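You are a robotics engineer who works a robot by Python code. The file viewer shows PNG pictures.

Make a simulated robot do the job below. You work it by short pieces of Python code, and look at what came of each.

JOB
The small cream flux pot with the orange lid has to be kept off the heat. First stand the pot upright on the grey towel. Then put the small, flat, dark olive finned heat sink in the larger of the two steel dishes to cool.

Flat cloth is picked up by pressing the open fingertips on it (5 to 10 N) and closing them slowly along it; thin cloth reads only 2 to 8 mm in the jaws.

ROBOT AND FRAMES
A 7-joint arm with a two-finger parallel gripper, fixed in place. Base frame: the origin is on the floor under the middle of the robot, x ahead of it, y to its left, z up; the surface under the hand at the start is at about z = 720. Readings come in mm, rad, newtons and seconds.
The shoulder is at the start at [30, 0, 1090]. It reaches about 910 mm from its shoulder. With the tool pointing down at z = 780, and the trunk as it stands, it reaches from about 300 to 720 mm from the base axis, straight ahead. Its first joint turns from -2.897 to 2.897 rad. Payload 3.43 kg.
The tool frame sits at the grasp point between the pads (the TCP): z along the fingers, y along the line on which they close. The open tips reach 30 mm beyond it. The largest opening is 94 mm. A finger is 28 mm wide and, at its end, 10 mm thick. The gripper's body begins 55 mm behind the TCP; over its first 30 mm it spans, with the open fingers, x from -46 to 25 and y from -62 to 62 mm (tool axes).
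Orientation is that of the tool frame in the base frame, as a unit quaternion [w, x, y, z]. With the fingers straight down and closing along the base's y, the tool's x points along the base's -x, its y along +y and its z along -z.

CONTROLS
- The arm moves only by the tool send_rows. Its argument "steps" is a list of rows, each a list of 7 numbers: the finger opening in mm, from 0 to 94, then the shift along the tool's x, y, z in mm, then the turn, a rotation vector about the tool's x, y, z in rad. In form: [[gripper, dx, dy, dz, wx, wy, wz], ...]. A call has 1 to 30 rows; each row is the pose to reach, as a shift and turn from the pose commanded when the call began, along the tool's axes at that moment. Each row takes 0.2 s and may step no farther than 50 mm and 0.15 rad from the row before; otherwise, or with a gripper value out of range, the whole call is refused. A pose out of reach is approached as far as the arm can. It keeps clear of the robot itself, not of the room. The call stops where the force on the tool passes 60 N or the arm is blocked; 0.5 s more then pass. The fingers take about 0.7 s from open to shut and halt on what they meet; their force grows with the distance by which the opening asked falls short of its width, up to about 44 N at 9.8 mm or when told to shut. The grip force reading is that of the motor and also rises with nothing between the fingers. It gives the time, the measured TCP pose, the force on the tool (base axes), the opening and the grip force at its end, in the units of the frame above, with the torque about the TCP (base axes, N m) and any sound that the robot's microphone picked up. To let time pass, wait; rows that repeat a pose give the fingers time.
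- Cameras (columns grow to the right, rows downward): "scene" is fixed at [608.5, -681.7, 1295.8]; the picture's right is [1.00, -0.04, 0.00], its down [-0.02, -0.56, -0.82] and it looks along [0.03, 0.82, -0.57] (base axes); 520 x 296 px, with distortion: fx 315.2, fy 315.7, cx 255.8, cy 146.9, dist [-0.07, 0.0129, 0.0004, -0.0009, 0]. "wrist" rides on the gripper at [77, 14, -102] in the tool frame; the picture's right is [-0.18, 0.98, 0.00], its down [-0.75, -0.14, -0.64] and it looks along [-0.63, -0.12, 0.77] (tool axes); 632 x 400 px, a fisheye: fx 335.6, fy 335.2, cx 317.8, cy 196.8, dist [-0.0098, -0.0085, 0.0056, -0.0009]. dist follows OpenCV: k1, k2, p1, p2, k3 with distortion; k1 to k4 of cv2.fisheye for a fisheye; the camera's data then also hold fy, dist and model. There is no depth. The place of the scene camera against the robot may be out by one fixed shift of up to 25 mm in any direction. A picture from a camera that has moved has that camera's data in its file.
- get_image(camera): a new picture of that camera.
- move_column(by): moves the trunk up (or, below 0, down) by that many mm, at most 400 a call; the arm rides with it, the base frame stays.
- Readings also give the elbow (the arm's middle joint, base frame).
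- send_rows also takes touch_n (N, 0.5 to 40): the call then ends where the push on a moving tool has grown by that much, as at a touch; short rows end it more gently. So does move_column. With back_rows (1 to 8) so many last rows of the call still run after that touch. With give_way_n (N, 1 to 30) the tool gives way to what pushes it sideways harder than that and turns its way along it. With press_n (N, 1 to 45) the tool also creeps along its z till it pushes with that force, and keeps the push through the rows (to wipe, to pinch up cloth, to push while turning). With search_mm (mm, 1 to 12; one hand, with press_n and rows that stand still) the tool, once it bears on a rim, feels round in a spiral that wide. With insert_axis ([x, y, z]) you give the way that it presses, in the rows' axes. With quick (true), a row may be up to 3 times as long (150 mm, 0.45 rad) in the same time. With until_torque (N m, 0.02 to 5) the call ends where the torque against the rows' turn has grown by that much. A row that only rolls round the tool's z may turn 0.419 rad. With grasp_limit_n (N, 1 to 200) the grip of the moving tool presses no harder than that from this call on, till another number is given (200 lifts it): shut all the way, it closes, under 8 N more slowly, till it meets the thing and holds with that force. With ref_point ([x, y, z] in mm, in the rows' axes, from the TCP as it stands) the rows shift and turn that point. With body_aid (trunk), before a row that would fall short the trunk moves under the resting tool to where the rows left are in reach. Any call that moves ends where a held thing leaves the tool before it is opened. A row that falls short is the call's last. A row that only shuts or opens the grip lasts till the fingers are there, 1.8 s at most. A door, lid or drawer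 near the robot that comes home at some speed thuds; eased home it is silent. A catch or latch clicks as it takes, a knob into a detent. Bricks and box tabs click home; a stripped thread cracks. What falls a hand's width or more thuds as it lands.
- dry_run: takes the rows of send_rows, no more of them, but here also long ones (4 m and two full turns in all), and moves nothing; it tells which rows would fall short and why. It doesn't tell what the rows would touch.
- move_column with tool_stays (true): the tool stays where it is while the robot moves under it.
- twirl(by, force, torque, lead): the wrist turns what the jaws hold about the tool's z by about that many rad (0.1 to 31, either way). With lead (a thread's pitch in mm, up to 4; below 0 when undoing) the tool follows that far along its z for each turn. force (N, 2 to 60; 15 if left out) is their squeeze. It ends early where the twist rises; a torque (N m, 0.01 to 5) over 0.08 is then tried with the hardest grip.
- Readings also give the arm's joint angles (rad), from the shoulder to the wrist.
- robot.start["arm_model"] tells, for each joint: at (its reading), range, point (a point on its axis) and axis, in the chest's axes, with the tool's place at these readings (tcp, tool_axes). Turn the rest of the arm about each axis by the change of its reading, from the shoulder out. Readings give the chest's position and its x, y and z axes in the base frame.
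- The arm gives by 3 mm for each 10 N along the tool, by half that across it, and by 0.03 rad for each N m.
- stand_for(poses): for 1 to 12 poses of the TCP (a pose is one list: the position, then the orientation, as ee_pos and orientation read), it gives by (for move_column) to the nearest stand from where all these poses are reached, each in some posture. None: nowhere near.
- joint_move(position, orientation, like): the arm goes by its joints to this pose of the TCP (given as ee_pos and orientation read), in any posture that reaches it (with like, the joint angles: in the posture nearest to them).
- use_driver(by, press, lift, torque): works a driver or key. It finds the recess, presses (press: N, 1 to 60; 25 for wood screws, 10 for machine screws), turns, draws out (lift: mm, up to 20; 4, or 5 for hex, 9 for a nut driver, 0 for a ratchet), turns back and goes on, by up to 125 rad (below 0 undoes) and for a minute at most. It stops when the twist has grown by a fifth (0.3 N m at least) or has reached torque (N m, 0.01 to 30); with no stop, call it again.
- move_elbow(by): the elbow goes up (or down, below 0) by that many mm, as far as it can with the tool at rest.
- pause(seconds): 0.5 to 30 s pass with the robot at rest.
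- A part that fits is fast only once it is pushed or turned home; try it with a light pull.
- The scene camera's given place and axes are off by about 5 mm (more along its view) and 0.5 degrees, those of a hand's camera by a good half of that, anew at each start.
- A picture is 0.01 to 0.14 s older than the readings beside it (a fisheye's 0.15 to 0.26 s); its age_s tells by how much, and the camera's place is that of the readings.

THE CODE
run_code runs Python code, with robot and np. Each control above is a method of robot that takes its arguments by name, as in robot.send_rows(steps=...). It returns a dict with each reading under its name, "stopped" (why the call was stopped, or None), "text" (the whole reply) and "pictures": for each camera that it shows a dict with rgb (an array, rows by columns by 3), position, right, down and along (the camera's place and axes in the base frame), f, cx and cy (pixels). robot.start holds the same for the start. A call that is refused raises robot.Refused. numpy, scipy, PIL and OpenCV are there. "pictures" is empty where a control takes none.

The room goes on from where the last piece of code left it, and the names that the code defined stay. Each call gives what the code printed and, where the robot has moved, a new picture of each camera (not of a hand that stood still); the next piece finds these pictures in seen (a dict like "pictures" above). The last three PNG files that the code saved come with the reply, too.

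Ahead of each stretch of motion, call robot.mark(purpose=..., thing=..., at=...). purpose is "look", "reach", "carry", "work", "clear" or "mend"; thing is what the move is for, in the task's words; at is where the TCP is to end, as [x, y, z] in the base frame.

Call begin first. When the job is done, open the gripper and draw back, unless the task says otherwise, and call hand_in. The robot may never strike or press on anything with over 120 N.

Request:
begin()

```text
The code runs in /workdir/runs/start0.
t: 0.0
ee_pos: [524.4, -55.6, 1023.2]
orientation: [0.0, 0.0, 1.0, 0.0]
contact_force: [1.0, 0.8, 0.4]
wrist_torque: [0.01, 0.04, 0.03]
grip_width: 94.1
gripper_force: 0.1
joint angles: [0.106, 0.483, -0.01, 1.71, 0.005, 0.948, -0.119]
elbow: [229.7, -23.4, 1394.6]
trunk travel left (down, up): [-99.0, 491.0]
chest position: [-0.9, 1.2, 1089.9]
chest axes: [[1.0, 0.0, -0.0002], [0.0, 1.0, 0.0], [0.0002, 0.0, 1.0]]
at 0 s; pictures: scene, wrist
```

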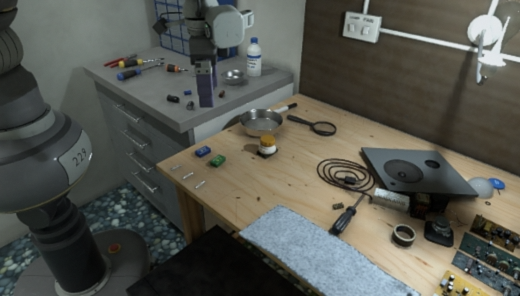

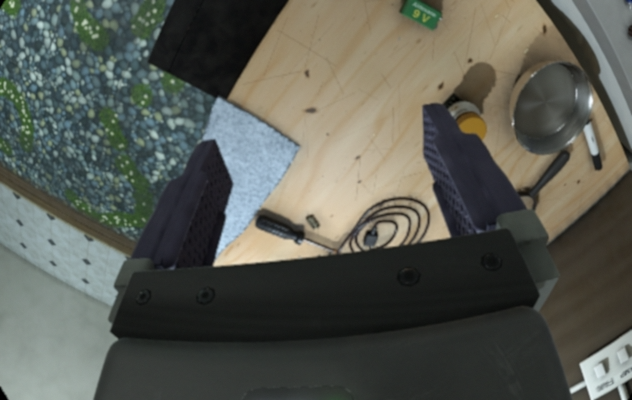

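```python
from PIL import Image
import cv2
print(robot.start.keys())
P=robot.start['pictures']
for k,v in P.items():
    print(k,{a:b for a,b in v.items() if a!='rgb'})
def up(img,box,s,name):
    im=Image.fromarray(np.asarray(img).astype(np.uint8)).crop(box)
    im=im.resize((im.width*s,im.height*s),Image.BICUBIC); im.save(name)
up(P['scene']['rgb'],(0,0,520,296),3,'s.png')
up(P['wrist']['rgb'],(0,0,632,400),2,'w.png')
up(P['scene']['rgb'],(170,40,370,190),6,'s2.png')
print(robot.start['arm_model'])
```

```text
dict_keys(['stopped', 'text', 't', 'ee_pos', 'orientation', 'contact_force', 'wrist_torque', 'grip_width', 'gripper_force', 'joint angles', 'elbow', 'trunk travel left (down, up)', 'chest position', 'chest axes', 'pictures', 'arm_model'])
scene {'position': array([ 608.5, -681.7, 1295.8]), 'right': array([ 0.9993, -0.0382,  0.    ]), 'down': array([-0.0216, -0.565 , -0.8248]), 'along': array([ 0.0315,  0.8242, -0.5654]), 'f': 315.2, 'cx': 255.8, 'cy': 146.9, 'fy': 315.7, 'dist': array([-0.07  ,  0.0129,  0.0004, -0.0009,  0.    ]), 'model': 'radial', 'age_s': 0.11}
wrist {'position': array([ 446. ,  -40.6, 1124.1]), 'right': array([1.846e-01, 9.828e-01, 3.000e-04]), 'down': array([ 0.7537, -0.1419,  0.6418]), 'along': array([ 0.6307, -0.1182, -0.7669]), 'f': 335.6, 'cx': 317.8, 'cy': 196.8, 'fy': 335.2, 'dist': array([-0.0098, -0.0085,  0.0056, -0.0009]), 'model': 'fisheye', 'age_s': 0.228}
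{'at': [0.10577, 0.48415, -0.0103, 1.71042, 0.00576, 0.94702, -0.11816], 'range': [[-2.86234, 2.86234], [-1.46608, 2.05949], [-2.56563, 2.56563], [0.03491, 2.56563], [-2.86234, 2.86234], [-2.00713, 2.00713], [-3.00197, 3.00197]], 'point': [[29.8, 0.0, -165.4], [29.7, 0.0, 0.2], [80.3, -5.3, 96.9], [231.1, -21.7, 305.0], [339.6, -34.4, 272.7], [523.8, -56.3, 139.3], [523.8, -56.3, 69.3]], 'axis': [[0.0002, 0.0, -1.0], [0.1055, 0.9944, 0.0], [0.4626, -0.0491, 0.8852], [0.1146, 0.9934, -0.0048], [0.8062, -0.0958, -0.5839], [0.118, 0.993, 0.0], [0.0002, -0.0001, -1.0]], 'slides': [False, False, False, False, False, False, False], 'tcp': [523.8, -56.3, -65.7], 'tool_axes': [[-1.0, 0.0, -0.0002], [0.0, 1.0, -0.0001], [0.0002, -0.0001, -1.0]]}
at 0 s; pictures: s.png, w.png, s2.png
```

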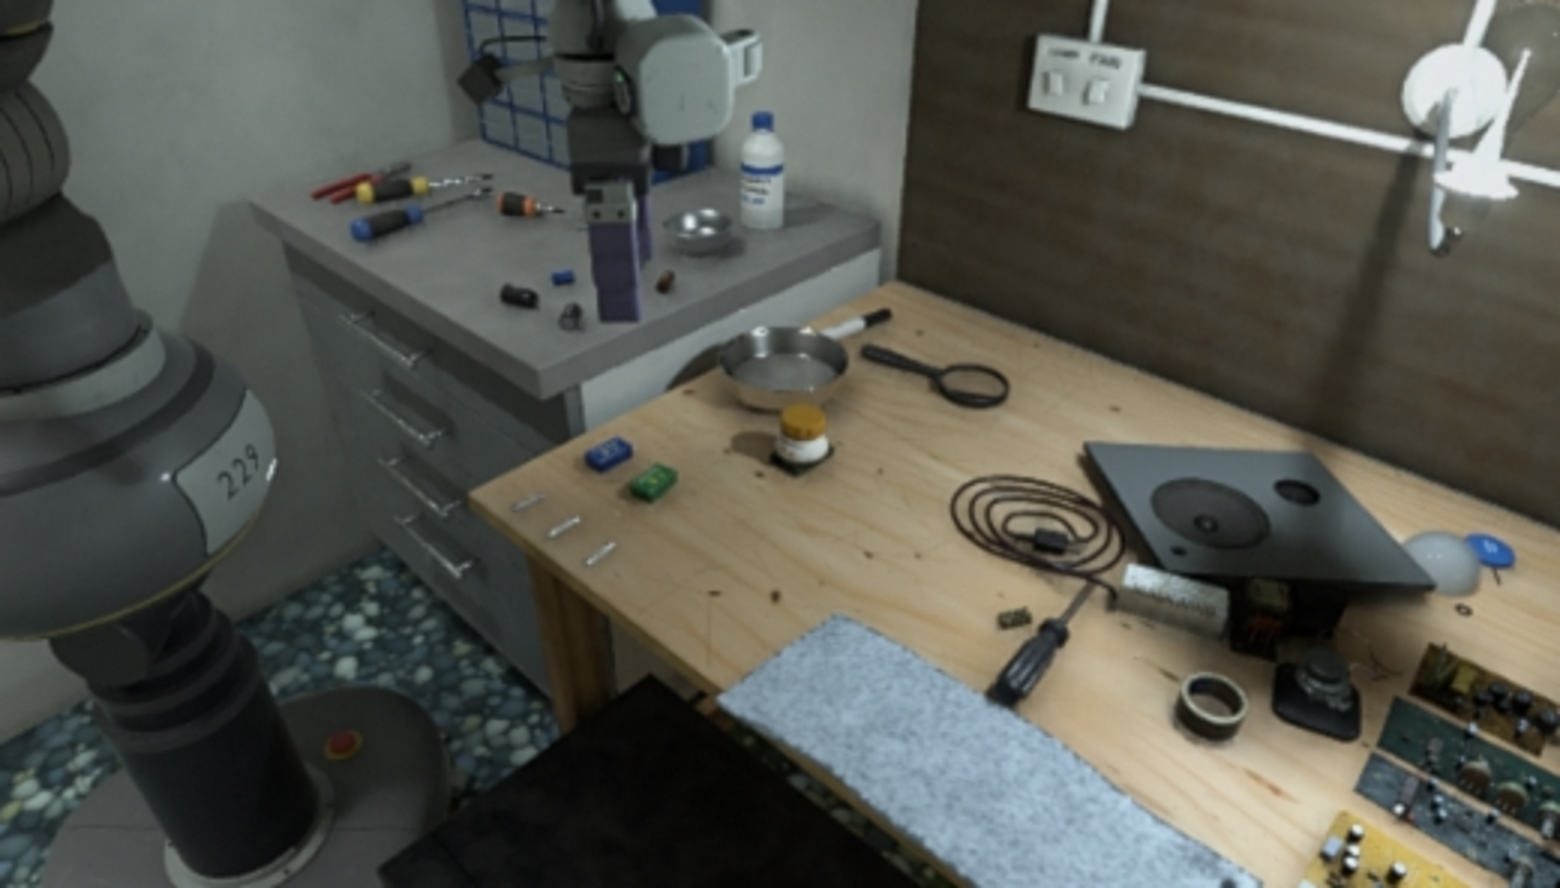

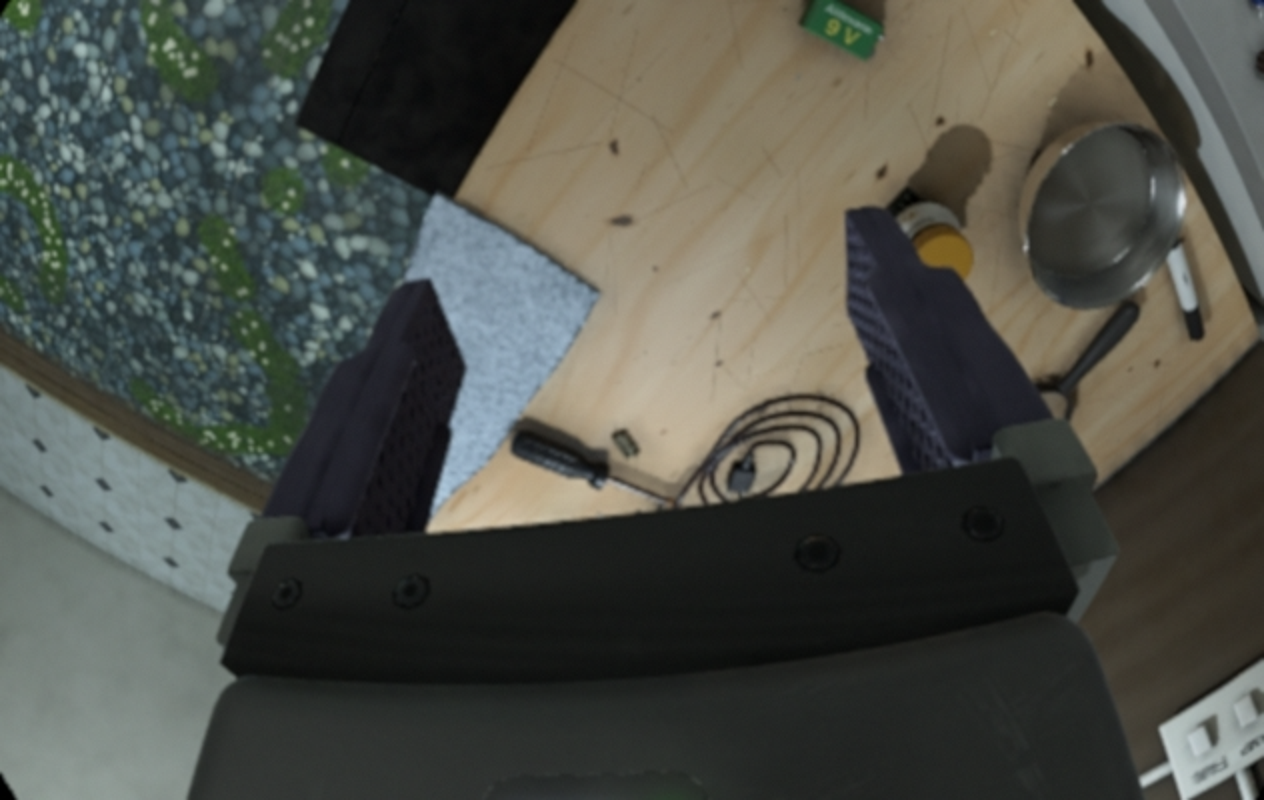

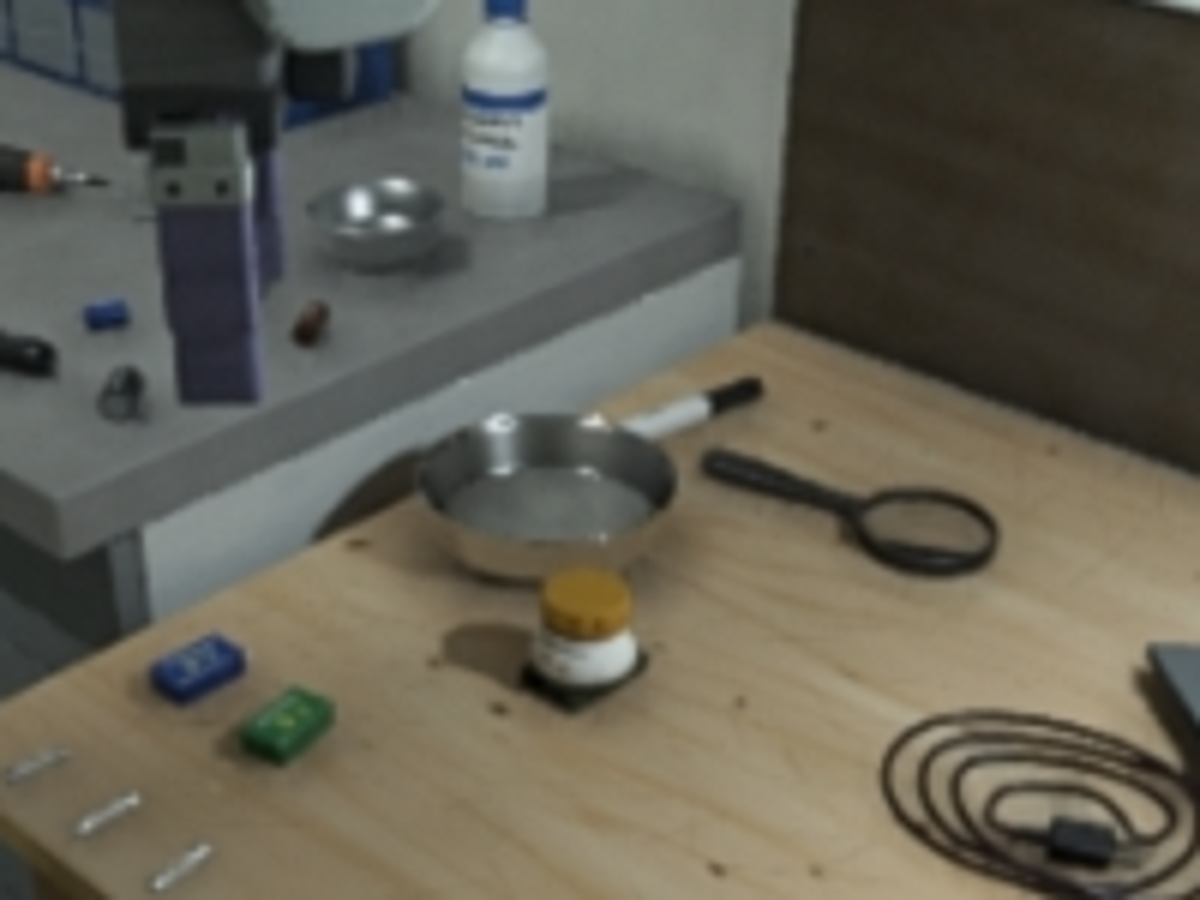

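```python
from scipy.spatial.transform import Rotation as Rot
def K(c): return np.array([[c['f'],0,c['cx']],[0,c['fy'],c['cy']],[0,0,1.]])
def ray(c,u,v):
    p=np.array([[[u,v]]],float)
    if c['model']=='fisheye': n=cv2.fisheye.undistortPoints(p,K(c),np.array(c['dist'],float))[0,0]
    else: n=cv2.undistortPoints(p,K(c),np.array(c['dist'],float))[0,0]
    d=n[0]*np.array(c['right'])+n[1]*np.array(c['down'])+np.array(c['along'])
    return np.array(c['position'],float),d/np.linalg.norm(d)
def onz(c,u,v,z):
    o,d=ray(c,u,v); return o+d*(z-o[2])/d[2]
def proj(c,X):
    X=np.atleast_2d(np.array(X,float))-c['position']
    Q=np.stack([X@c['right'],X@c['down'],X@c['along']],1)
    if c['model']=='fisheye': r=cv2.fisheye.projectPoints(Q[None],np.zeros(3),np.zeros(3),K(c),np.array(c['dist'],float))[0][0]
    else: r=cv2.projectPoints(Q,np.zeros(3),np.zeros(3),K(c),np.array(c['dist'],float))[0][:,0]
    return r
def tri(*obs):
    A=np.zeros((3,3));b=np.zeros(3);R=[]
    for c,u,v in obs:
        o,d=ray(c,u,v);M=np.eye(3)-np.outer(d,d);A+=M;b+=M@o;R.append((o,M))
    X=np.linalg.solve(A,b)
    return X.round(1),[round(float(np.linalg.norm(M@(X-o))),1) for o,M in R]
S0=P['scene'];W0=P['wrist']
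def crop(c,box,s,name,pts=None,gain=1,gamma=1):
    a=np.asarray(c['rgb']).astype(float)/255
    a=np.clip(a*gain,0,1)**gamma*255
    im=Image.fromarray(a.astype(np.uint8)).crop(box)
    im=np.array(im.resize((im.width*s,im.height*s),Image.BICUBIC))
    st=10 if (box[2]-box[0])<200 else 50
    for x in range((box[0]//st+1)*st,box[2],st):
        X=int((x-box[0]+.5)*s);cv2.line(im,(X,0),(X,8),(255,255,0),1);cv2.putText(im,str(x),(X-12,22),0,.4,(255,255,0),1)
    for y in range((box[1]//st+1)*st,box[3],st):
        Y=int((y-box[1]+.5)*s);cv2.line(im,(0,Y),(8,Y),(255,255,0),1);cv2.putText(im,str(y),(10,Y+4),0,.4,(255,255,0),1)
    if pts is not None:
        for u,v in pts:
            cv2.circle(im,(int((u-box[0]+.5)*s),int((v-box[1]+.5)*s)),1,(255,0,0),-1)
    Image.fromarray(im).save(name)
print('lid',tri((S0,267.3,139.3),(W0,472.5,126.5)))
print('green',tri((S0,217.7,159.3),(W0,421,14)))
print('towel corner',tri((S0,279,204.5),(W0,299,146)))
print('towel corner2',tri((S0,238.5,233),(W0,219,97)))
print('chip',tri((S0,337.7,205.5),(W0,312.2,221)))
print('knot',tri((S0,258,198.5),(W0,310.5,109.5)))
print('knot',tri((S0,237.5,197.5),(W0,307,73)))
print('knot',tri((S0,252.7,157.7),(W0,440.5,85.5)))
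print('knot',tri((S0,289,184.5),(W0,357,157)))
print('marker end',tri((S0,296,104),(W0,598,168)))
crop(S0,(230,95,300,170),14,'a.png')
crop(W0,(420,40,620,180),6,'b.png')
crop(S0,(220,180,440,296),6,'c.png')
```

```text
lid (array([669.9, 125.7, 763.9]), [6.6, 6.6])
green (array([521.3,  66.6, 739.5]), [3.7, 3.7])
towel corner (array([ 685.6, -110.2,  722.2]), [4.5, 4.5])
towel corner2 (array([ 585.5, -197.5,  724. ]), [1.9, 1.9])
chip (array([ 834.4, -120.6,  721. ]), [5.2, 5.2])
knot (array([633.5, -83.5, 720.2]), [4.1, 4.1])
knot (array([580.9, -77.9, 721.4]), [3.2, 3.2])
knot (array([624.6,  93.2, 721.1]), [4.9, 4.9])
knot (array([721.1, -32. , 719.1]), [4.7, 4.7])
marker end (array([811. , 446.5, 721.4]), [4.3, 4.3])
at 0 s; pictures: a.png, b.png, c.png
```

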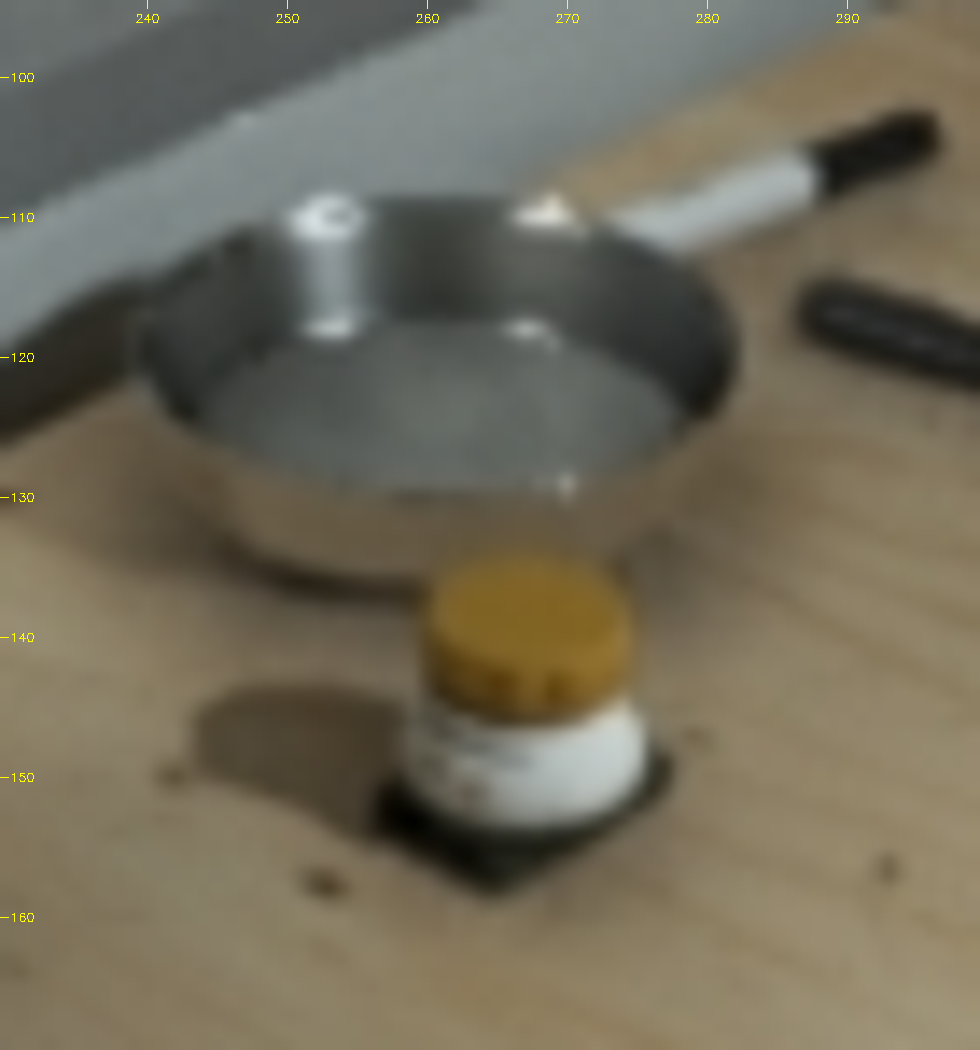

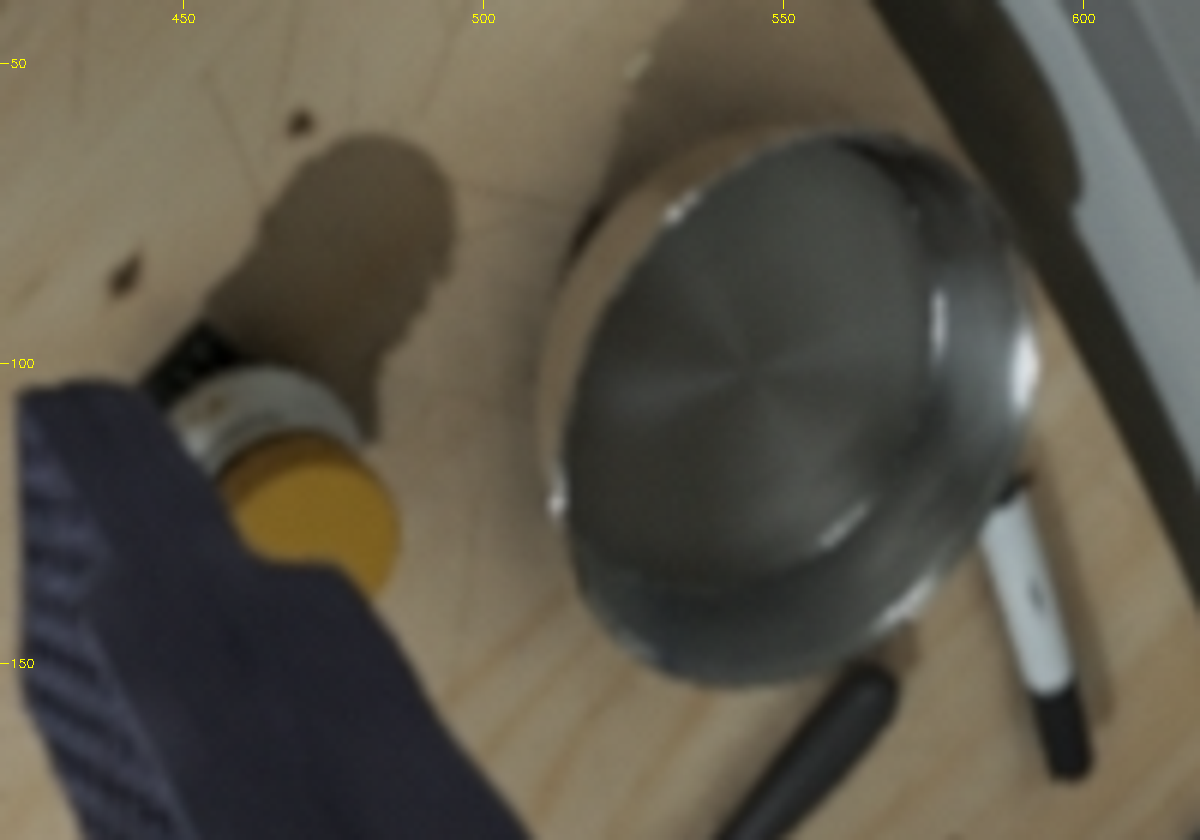

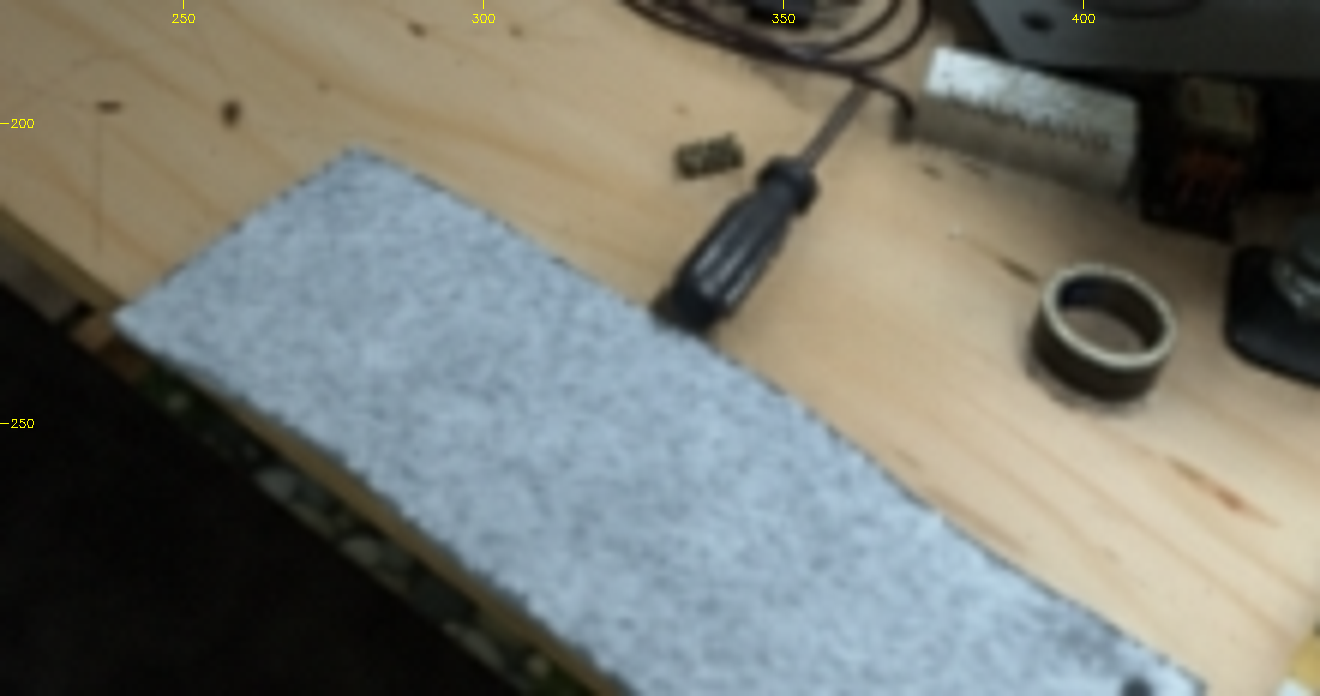

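```python
from scipy.optimize import least_squares
prs=[((258,198.3),(310.3,109.7)),((237.5,197.2),(307,73)),((252.5,157.7),(440.3,85.7)),((289,184.2),(357,157)),((241.7,150),(469.5,60)),((305.5,184.7),(359,181.3))]
for s,w in prs:
    a=onz(S0,*s,720);b=onz(W0,*w,720);print(a.round(1),b.round(1),(b-a).round(1))
def shifted(c,d):
    c=dict(c);c['position']=np.array(c['position'])+d;return c
r=least_squares(lambda d:np.concatenate([proj(shifted(S0,d),onz(W0,*w,720))[0]-s for s,w in prs]+[d/30]),np.zeros(3))
print(r.x,r.fun.round(2));SH=r.x
S1=shifted(S0,SH)
def ortho(c,x0,x1,y0,y1,z,s,name=None,gain=1,gamma=1,grid=50):
    xs=np.arange(x0,x1,1/s);ys=np.arange(y1,y0,-1/s)
    X,Y=np.meshgrid(xs,ys);uv=proj(c,np.stack([X.ravel(),Y.ravel(),np.full(X.size,z)],1)).reshape(*X.shape,2).astype(np.float32)
    a=(np.clip(np.asarray(c['rgb']).astype(float)/255*gain,0,1)**gamma*255).astype(np.uint8)
    im=cv2.remap(a,uv[...,0],uv[...,1],cv2.INTER_CUBIC)
    for x in range((x0//grid+1)*grid,x1,grid):
        cv2.putText(im,str(x),(int((x-x0)*s)-12,12),0,.4,(255,255,0),1)
        for y in range((y0//grid+1)*grid,y1,grid):
            cv2.drawMarker(im,(int((x-x0)*s),int((y1-y)*s)),(255,0,0),cv2.MARKER_CROSS,5,1)
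    for y in range((y0//grid+1)*grid,y1,grid): cv2.putText(im,str(y),(2,int((y1-y)*s)+4),0,.4,(255,255,0),1)
    if name: Image.fromarray(im).save(name)
    return im
Image.fromarray(np.hstack([ortho(S1,400,950,-450,400,720,1.2),ortho(W0,400,950,-450,400,720,1.2)])).save('a.png')
print('lid',tri((S1,267.3,138),(W0,472.5,129.5)))
print('dish floor',tri((S1,261.3,125.5),(W0,543,102)))
for p in [(256.5,153.5),(265,158),(277.5,150.5)]: print(onz(S1,*p,720))
```

```text
[637.3 -79.7 720. ] [629.6 -85.  720. ] [-7.7 -5.3  0. ]
[583.7 -73.5 720. ] [578.1 -78.9 720. ] [-5.6 -5.4  0. ]
[628.2  99.4 720. ] [620.4  91.  720. ] [-7.8 -8.4  0. ]
[725.2 -27.5 720. ] [715.2 -33.6 720. ] [-10.   -6.1   0. ]
[595. 142. 720.] [586.9 133.5 720. ] [-8.2 -8.5  0. ]
[770.5 -31.5 720. ] [759.7 -35.6 720. ] [-10.9  -4.2   0. ]
[ -7.36254851   7.16011262 -11.31454387] [ 0.08  0.16  0.5   0.16 -0.02  0.04 -0.12  0.09 -0.35 -0.1  -0.2  -0.35
 -0.25  0.24 -0.38]
lid (array([665.2, 120.3, 769.7]), [1.3, 1.3])
dish floor (array([654. , 256.7, 732.2]), [2.3, 2.3])
[633.36878295 112.44809755 720.        ]
[658.03638094  88.24748488 720.        ]
[699.42642783 125.94590937 720.        ]
at 0 s; pictures: a.png
```

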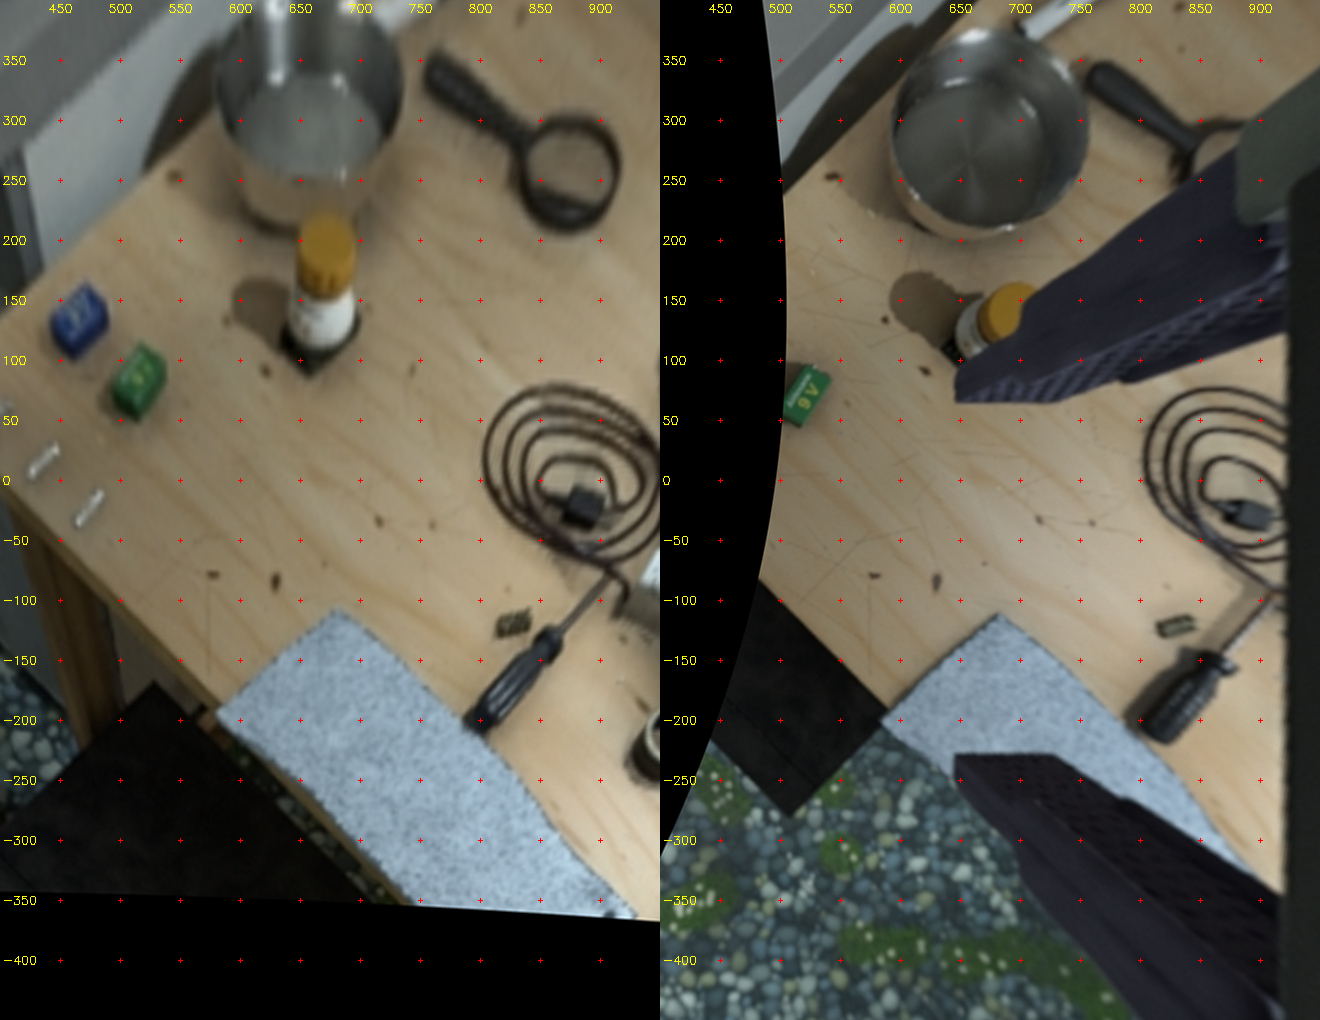

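```python
from scipy.interpolate import CubicSpline, PchipInterpolator
R0=Rot.from_quat([0,1,0,0])
def Ryaw(deg): return Rot.from_euler('z',deg,degrees=True)*R0
def q(R): x=R.as_quat();return [x[3],x[0],x[1],x[2]]
cmd={'p':np.array(robot.start['ee_pos'],float),'R':R0,'g':94.}
def torows(poses):
    rows=[]
    for p,R,g in poses:
        rows.append([float(g)]+list(map(float,cmd['R'].inv().apply(np.array(p,float)-cmd['p'])))+list(map(float,(cmd['R'].inv()*R).as_rotvec())))
    return rows
def path(ctrl,R=None,g=None,step=35,n=None,gspan=(0,1),rspan=(0,1)):
    # Bezier from the commanded pose through control points, eased
    from math import comb
    R=cmd['R'] if R is None else R; g=cmd['g'] if g is None else g
    C=np.array([cmd['p']]+[np.array(c,float) for c in ctrl]);k=len(C)-1
    t=np.linspace(0,1,400);B=sum(comb(k,i)*((1-t)**(k-i)*t**i)[:,None]*C[i] for i in range(k+1))
    s=np.r_[0,np.cumsum(np.linalg.norm(np.diff(B,axis=0),axis=1))]
    rv=(cmd['R'].inv()*R).as_rotvec()
    if n is None: n=int(max(3,np.ceil(s[-1]*1.35/step),np.ceil(np.linalg.norm(rv)*1.35/0.13/(rspan[1]-rspan[0]))))
    out=[]
    for i in range(1,n+1):
        u=i/n;e=0.3*u+0.7*(3*u*u-2*u**3)
        p=np.array([np.interp(e*s[-1],s,B[:,j]) for j in range(3)])
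        fr=np.clip((e-rspan[0])/(rspan[1]-rspan[0]),0,1);fg=np.clip((e-gspan[0])/(gspan[1]-gspan[0]),0,1)
        out.append((p,cmd['R']*Rot.from_rotvec(rv*fr),cmd['g']+(g-cmd['g'])*fg))
    return out
def go(poses,**kw):
    r=robot.send_rows(steps=torows(poses),**kw)
    p,R,g=poses[-1];cmd.update(p=np.array(p,float),R=R,g=g)
    print(r['text']);return r
for p,y in [([665,120,860],0),([665,120,765],0),([682,-195,760],0),([682,-195,850],0),([654,257,850],40),([654,257,760],40)]:
    print(p,robot.dry_run(steps=torows([(p,Ryaw(y),80)]))['text'])
print(robot.stand_for(poses=[list(p)+q(Ryaw(y)) for p,y in [([665,120,870],0),([665,120,750],0),([682,-195,755],0),([682,-195,850],0),([654,257,850],40),([654,257,755],40)]])['text'])
```

```text
[665, 120, 860] every row is in reach
[665, 120, 765] every row is in reach
[682, -195, 760] every row is in reach
[682, -195, 850] every row is in reach
[654, 257, 850] every row is in reach
[654, 257, 760] every row is in reach
by: None
at 0 s; pictures: scene, wrist
```

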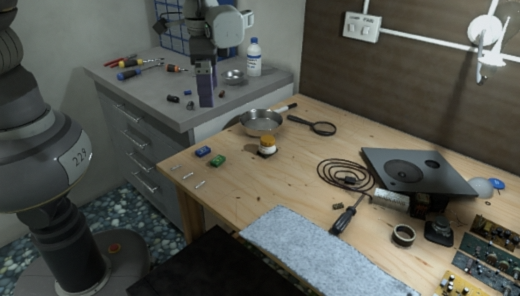

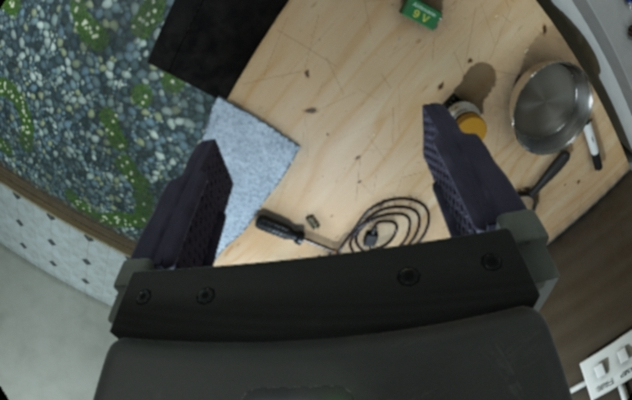

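```python
for p,y in [([665,120,870],0),([665,120,750],0),([665,120,750],40),([665,120,750],-50),([682,-195,755],0),([682,-195,745],0),([690,-205,755],0),([682,-195,850],0),([654,257,850],40),([654,257,755],40),([654,257,748],40)]:
    print(p,y,robot.stand_for(poses=[list(map(float,list(p)+q(Ryaw(y))))])['text'],'|',robot.dry_run(steps=torows([(p,Ryaw(y),80)]))['text'])
```

```text
[665, 120, 870] 0 by: 0.0 | every row is in reach
[665, 120, 750] 0 by: 0.0 | every row is in reach
[665, 120, 750] 40 by: 0.0 | every row is in reach
[665, 120, 750] -50 by: 0.0 | every row is in reach
[682, -195, 755] 0 by: None | every row is in reach
[682, -195, 745] 0 by: None | every row is in reach
[690, -205, 755] 0 by: None | every row is in reach
[682, -195, 850] 0 by: None | every row is in reach
[654, 257, 850] 40 by: None | every row is in reach
[654, 257, 755] 40 by: None | every row is in reach
[654, 257, 748] 40 by: None | every row is in reach
at 0 s; pictures: scene, wrist
```

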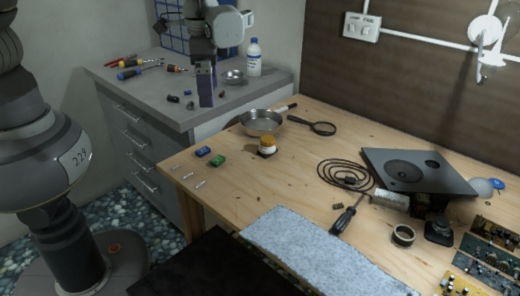

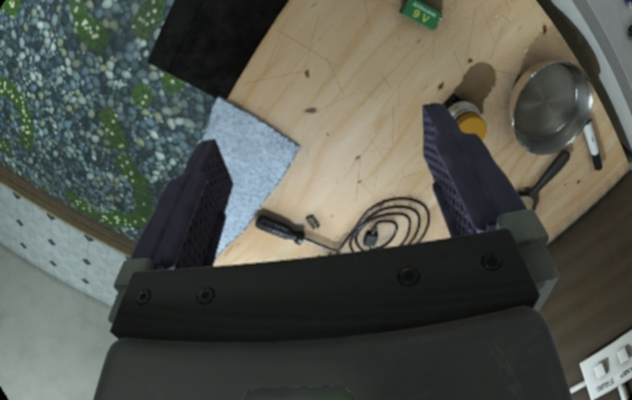

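```python
robot.mark(purpose='reach',thing='flux pot',at=[665,120,840])
r=go(path([[620,70,960],[665,120,900],[665,120,840]],g=82,step=42))
```

```text
t: 2.9
ee_pos: [665.8, 117.8, 840.4]
orientation: [0.0, 0.0, 1.0, 0.001]
contact_force: [0.4, 0.6, 0.8]
wrist_torque: [-0.02, -0.04, 0.0]
grip_width: 81.9
gripper_force: 0.1
joint angles: [-0.18, 1.15, 0.007, 1.019, -0.005, 0.974, 0.187]
elbow: [372.3, 64.8, 1203.4]
joints allow a turn about the tool's z of: [3.142, -3.665]
trunk travel left (down, up): [-99.0, 491.0]
chest position: [-0.9, 1.3, 1089.9]
chest axes: [[1.0, 0.0, -0.0003], [0.0, 1.0, 0.0], [0.0003, 0.0, 1.0]]
at 3 s; pictures: scene, wrist
```

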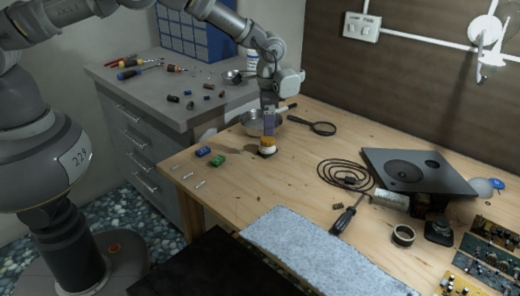

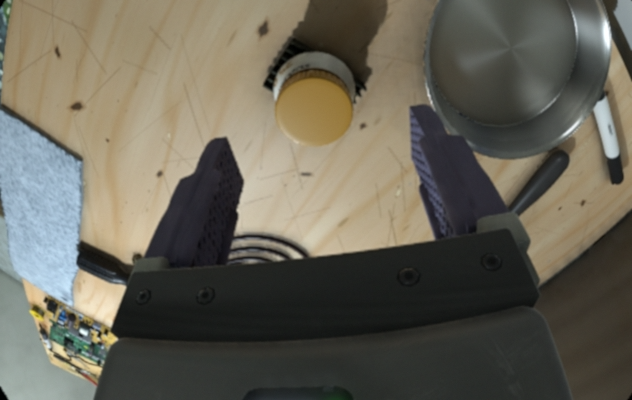

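```python
W1=seen['wrist'];S2=shifted(seen['scene'],SH)
print({a:b for a,b in W1.items() if a!='rgb'})
for a,b in [((310.3,109.7),(76.5,105.5)),((307,73),(57.5,52)),((440.3,85.7),(263.5,28)),((357,157),(159.5,173.5))]:
    print(tri((W0,*a),(W1,*b)),onz(W1,*b,720).round(1))
print('lid',tri((S1,267.3,138),(W0,472.5,129.5),(W1,313.5,111)),tri((W0,472.5,129.5),(W1,313.5,111)),onz(W1,313.5,111,770))
print('dish',tri((W0,543,102),(W1,511,49)))
def circ(x,y,z,r,n=60):
    t=np.linspace(0,2*np.pi,n,endpoint=False);return np.stack([x+r*np.cos(t),y+r*np.sin(t),np.full(n,z)],1)
crop(W1,(245,20,385,160),7,'a.png',gamma=.7)
crop(S2,(235,95,305,170),13,'b.png',pts=proj(S2,[[665.8+dx,117.8+dy,810.4] for dx in(-14,14) for dy in(-51,41)]))
```

```text
{'position': array([587. , 131.9, 942.2]), 'right': array([0.1852, 0.9827, 0.0011]), 'down': array([ 0.7545, -0.1429,  0.6406]), 'along': array([ 0.6297, -0.1177, -0.7679]), 'f': 335.6, 'cx': 317.8, 'cy': 196.8, 'fy': 335.2, 'dist': array([-0.0098, -0.0085,  0.0056, -0.0009]), 'model': 'fisheye', 'age_s': 0.224}
(array([630.8, -85.3, 719.2]), [0.9, 0.9]) [631.5 -85.1 720. ]
(array([579.5, -79.5, 719.8]), [1.3, 1.3]) [580.6 -80.2 720. ]
(array([620.6,  90.3, 721.3]), [0.8, 0.8]) [621.5  89.6 720. ]
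(array([715.9, -33.6, 720.3]), [0.8, 0.8]) [717.  -34.2 720. ]
lid (array([664.2, 116.7, 772.9]), [1.7, 2.7, 1.7]) (array([660.9, 116. , 777.4]), [1.7, 1.7]) [666.07279465 114.7559094  770.        ]
dish (array([654.9, 259.4, 726.1]), [0.0, 0.0])
at 3 s; pictures: a.png, b.png
```

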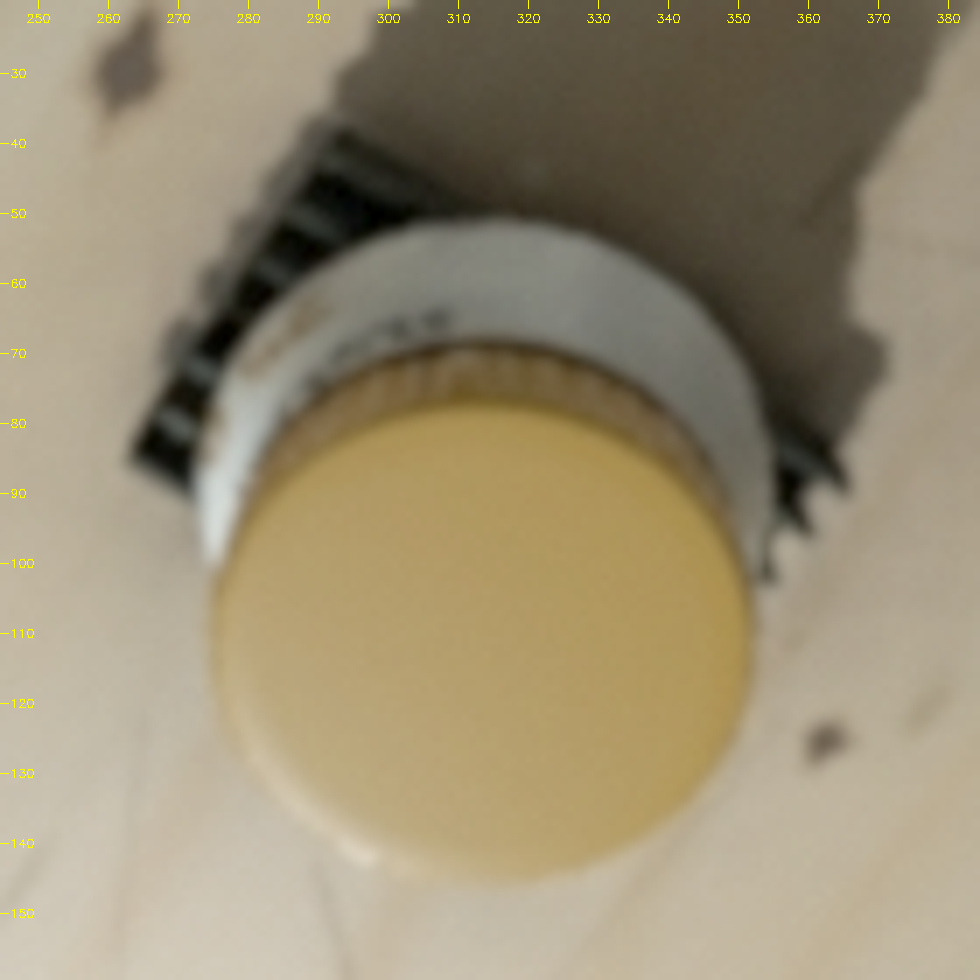

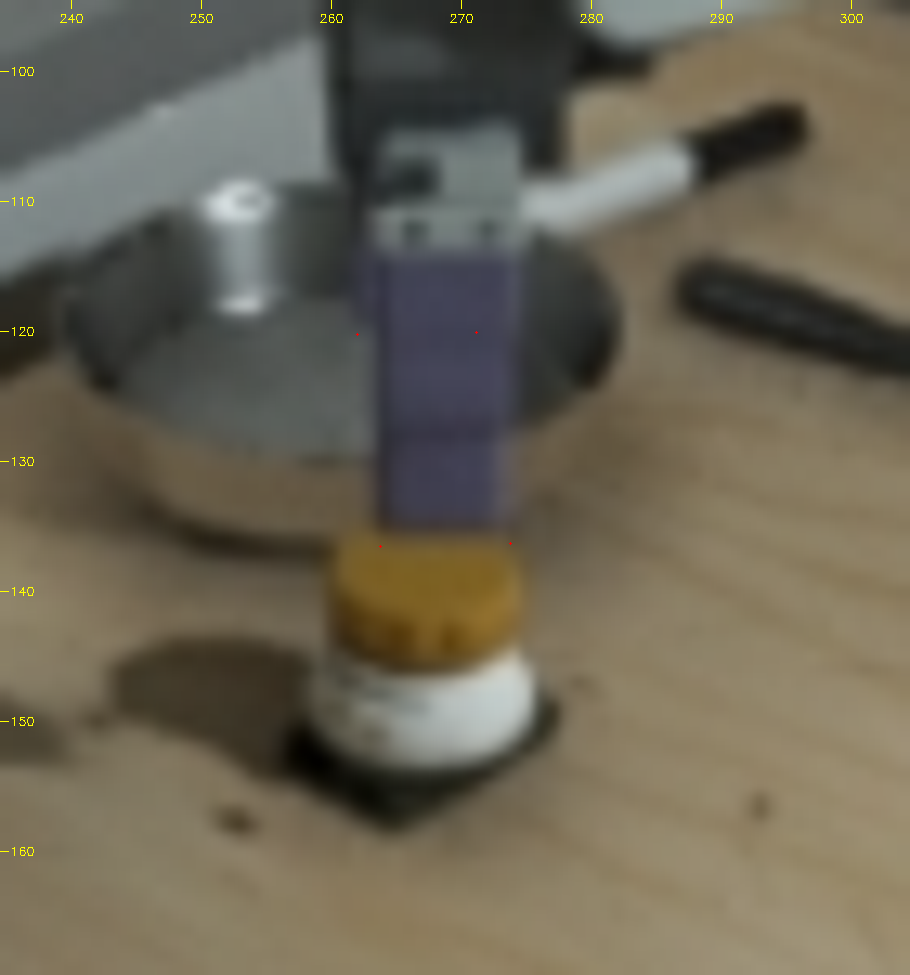

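```python
def fitc(c,pts,z):
    Q=np.array([onz(c,u,v,z)[:2] for u,v in pts]);A=np.c_[2*Q,np.ones(len(Q))];s=np.linalg.lstsq(A,(Q**2).sum(1),rcond=None)[0]
    R=np.sqrt(s[2]+s[0]**2+s[1]**2);return s[:2].round(1),round(R,1),np.std(np.linalg.norm(Q-s[:2],axis=1)).round(2)
def px(pts,box,s): return [(x/s+box[0]-.5,y/s+box[1]-.5) for x,y in pts]
lid=px([(210,630),(480,402),(757,620),(500,884),(300,815),(690,800),(300,468),(680,478)],(245,20),7)
body=px([(195,490),(235,355),(350,250),(500,216),(650,258),(745,360),(778,480)],(245,20),7)
for z in (768,772,776): print('lid',z,fitc(W1,lid,z))
for z in (732,736,740,744,748): print('body',z,fitc(W1,body,z))
for z in (720,726,730,734):
    print(z,[onz(W1,*p,z).round(1)[:2] for p in [(263,85.5),(293,38),(366,90)]],[onz(S1,*p,z).round(1)[:2] for p in [(265,155.5),(256.5,151),(277.5,148.5)]])
pts=np.vstack([circ(664,116,773,21.5),circ(664,116,758,21.5),circ(664,116,741,26.5)])
crop(S1,(245,125,290,165),20,'a.png',pts=proj(S1,pts))
crop(W0,(435,85,495,145),14,'b.png',pts=proj(W0,pts),gamma=.7)
tips=[[665.8+dx,117.8+dy,810.4] for dx in(-14,14) for dy in(-51,-41,41,51)]
crop(W1,(180,20,480,220),4,'c.png',pts=proj(W1,np.vstack([pts,tips])),gamma=.7)
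```

```text
lid 768 (array([668.2, 114.4]), np.float64(22.1), np.float64(0.19))
lid 772 (array([666.4, 114.8]), np.float64(21.6), np.float64(0.19))
lid 776 (array([664.5, 115.2]), np.float64(21.1), np.float64(0.19))
body 732 (array([668.2, 114.4]), np.float64(27.6), np.float64(0.18))
body 736 (array([666.6, 114.8]), np.float64(27.1), np.float64(0.18))
body 740 (array([665.1, 115.1]), np.float64(26.6), np.float64(0.17))
body 744 (array([663.5, 115.4]), np.float64(26.1), np.float64(0.17))
body 748 (array([662. , 115.8]), np.float64(25.5), np.float64(0.17))
720 [array([662.1,  78.9]), array([632.7, 107. ]), array([679.1, 149.4])] [array([658.8, 101. ]), array([633.9, 125.8]), array([700.5, 136.8])]
726 [array([660. ,  80.4]), array([631.5, 107.7]), array([676.6, 148.9])] [array([658.2,  92.8]), array([633.6, 117.2]), array([699.4, 128.2])]
730 [array([658.7,  81.3]), array([630.7, 108.1]), array([674.9, 148.6])] [array([657.8,  87.3]), array([633.3, 111.6]), array([698.7, 122.5])]
734 [array([657.3,  82.3]), array([629.8, 108.6]), array([673.3, 148.3])] [array([657.4,  81.8]), array([633.1, 105.9]), array([698. , 116.7])]
at 3 s; pictures: a.png, b.png, c.png
```

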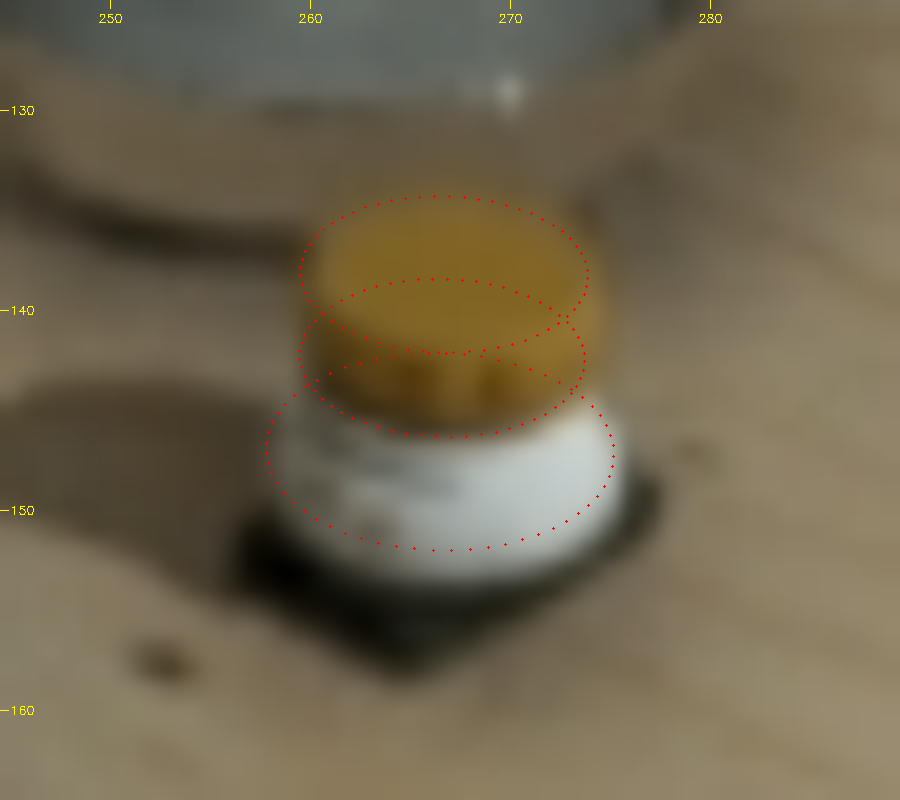

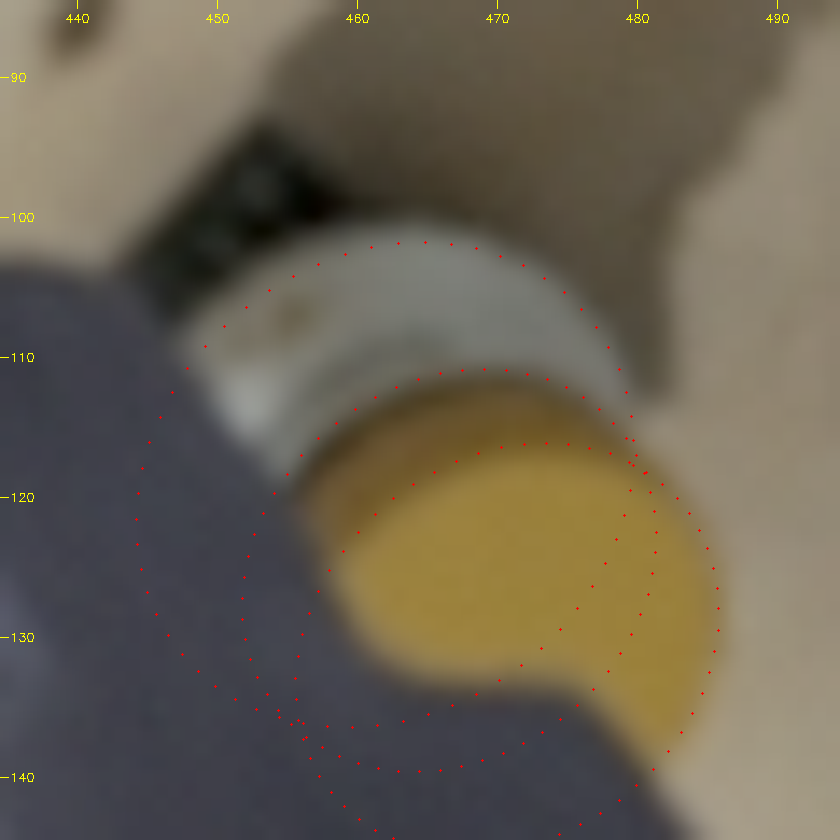

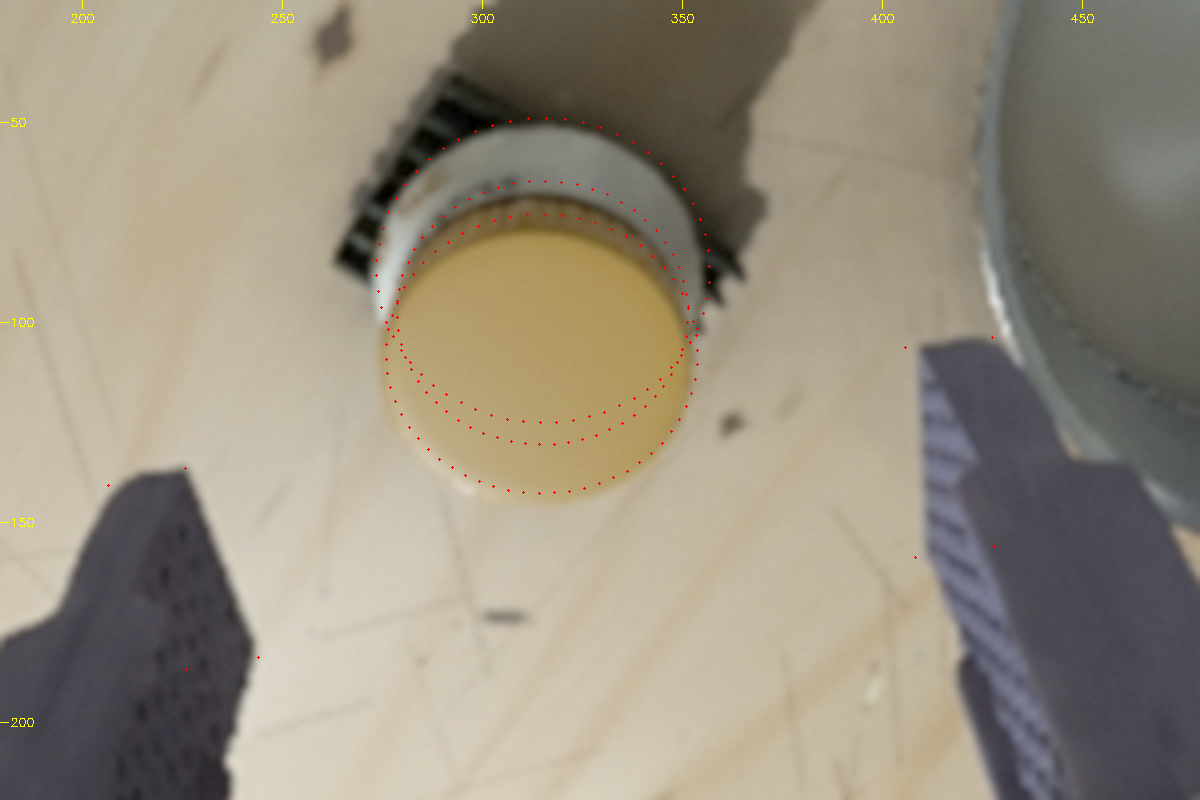

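```python
robot.mark(purpose='reach',thing='flux pot',at=[665.5,115,786])
ps=path([[665,116.7,820],[665,116.7,785.5]],g=62,n=5)
ps.append((ps[-1][0],ps[-1][1],0))
r=go(ps,grasp_limit_n=18)
crop(robot.get_image(camera='scene')['pictures']['scene'],(235,105,305,170),13,'a.png')
```

```text
t: 5.7
ee_pos: [664.8, 116.5, 786.2]
orientation: [0.0, 0.0, 1.0, 0.001]
contact_force: [-0.5, 0.4, -0.4]
wrist_torque: [-0.04, 0.02, -0.01]
grip_width: 42.9
gripper_force: 17.1
joint angles: [-0.178, 1.25, 0.005, 0.984, -0.005, 0.906, 0.183]
elbow: [380.8, 64.6, 1170.1]
joints allow a turn about the tool's z of: [3.142, -3.491]
trunk travel left (down, up): [-99.0, 491.0]
chest position: [-0.8, 1.3, 1089.9]
chest axes: [[1.0, 0.0, -0.0004], [0.0, 1.0, -0.0001], [0.0004, 0.0001, 1.0]]
at 6 s; pictures: scene, wrist, a.png
```

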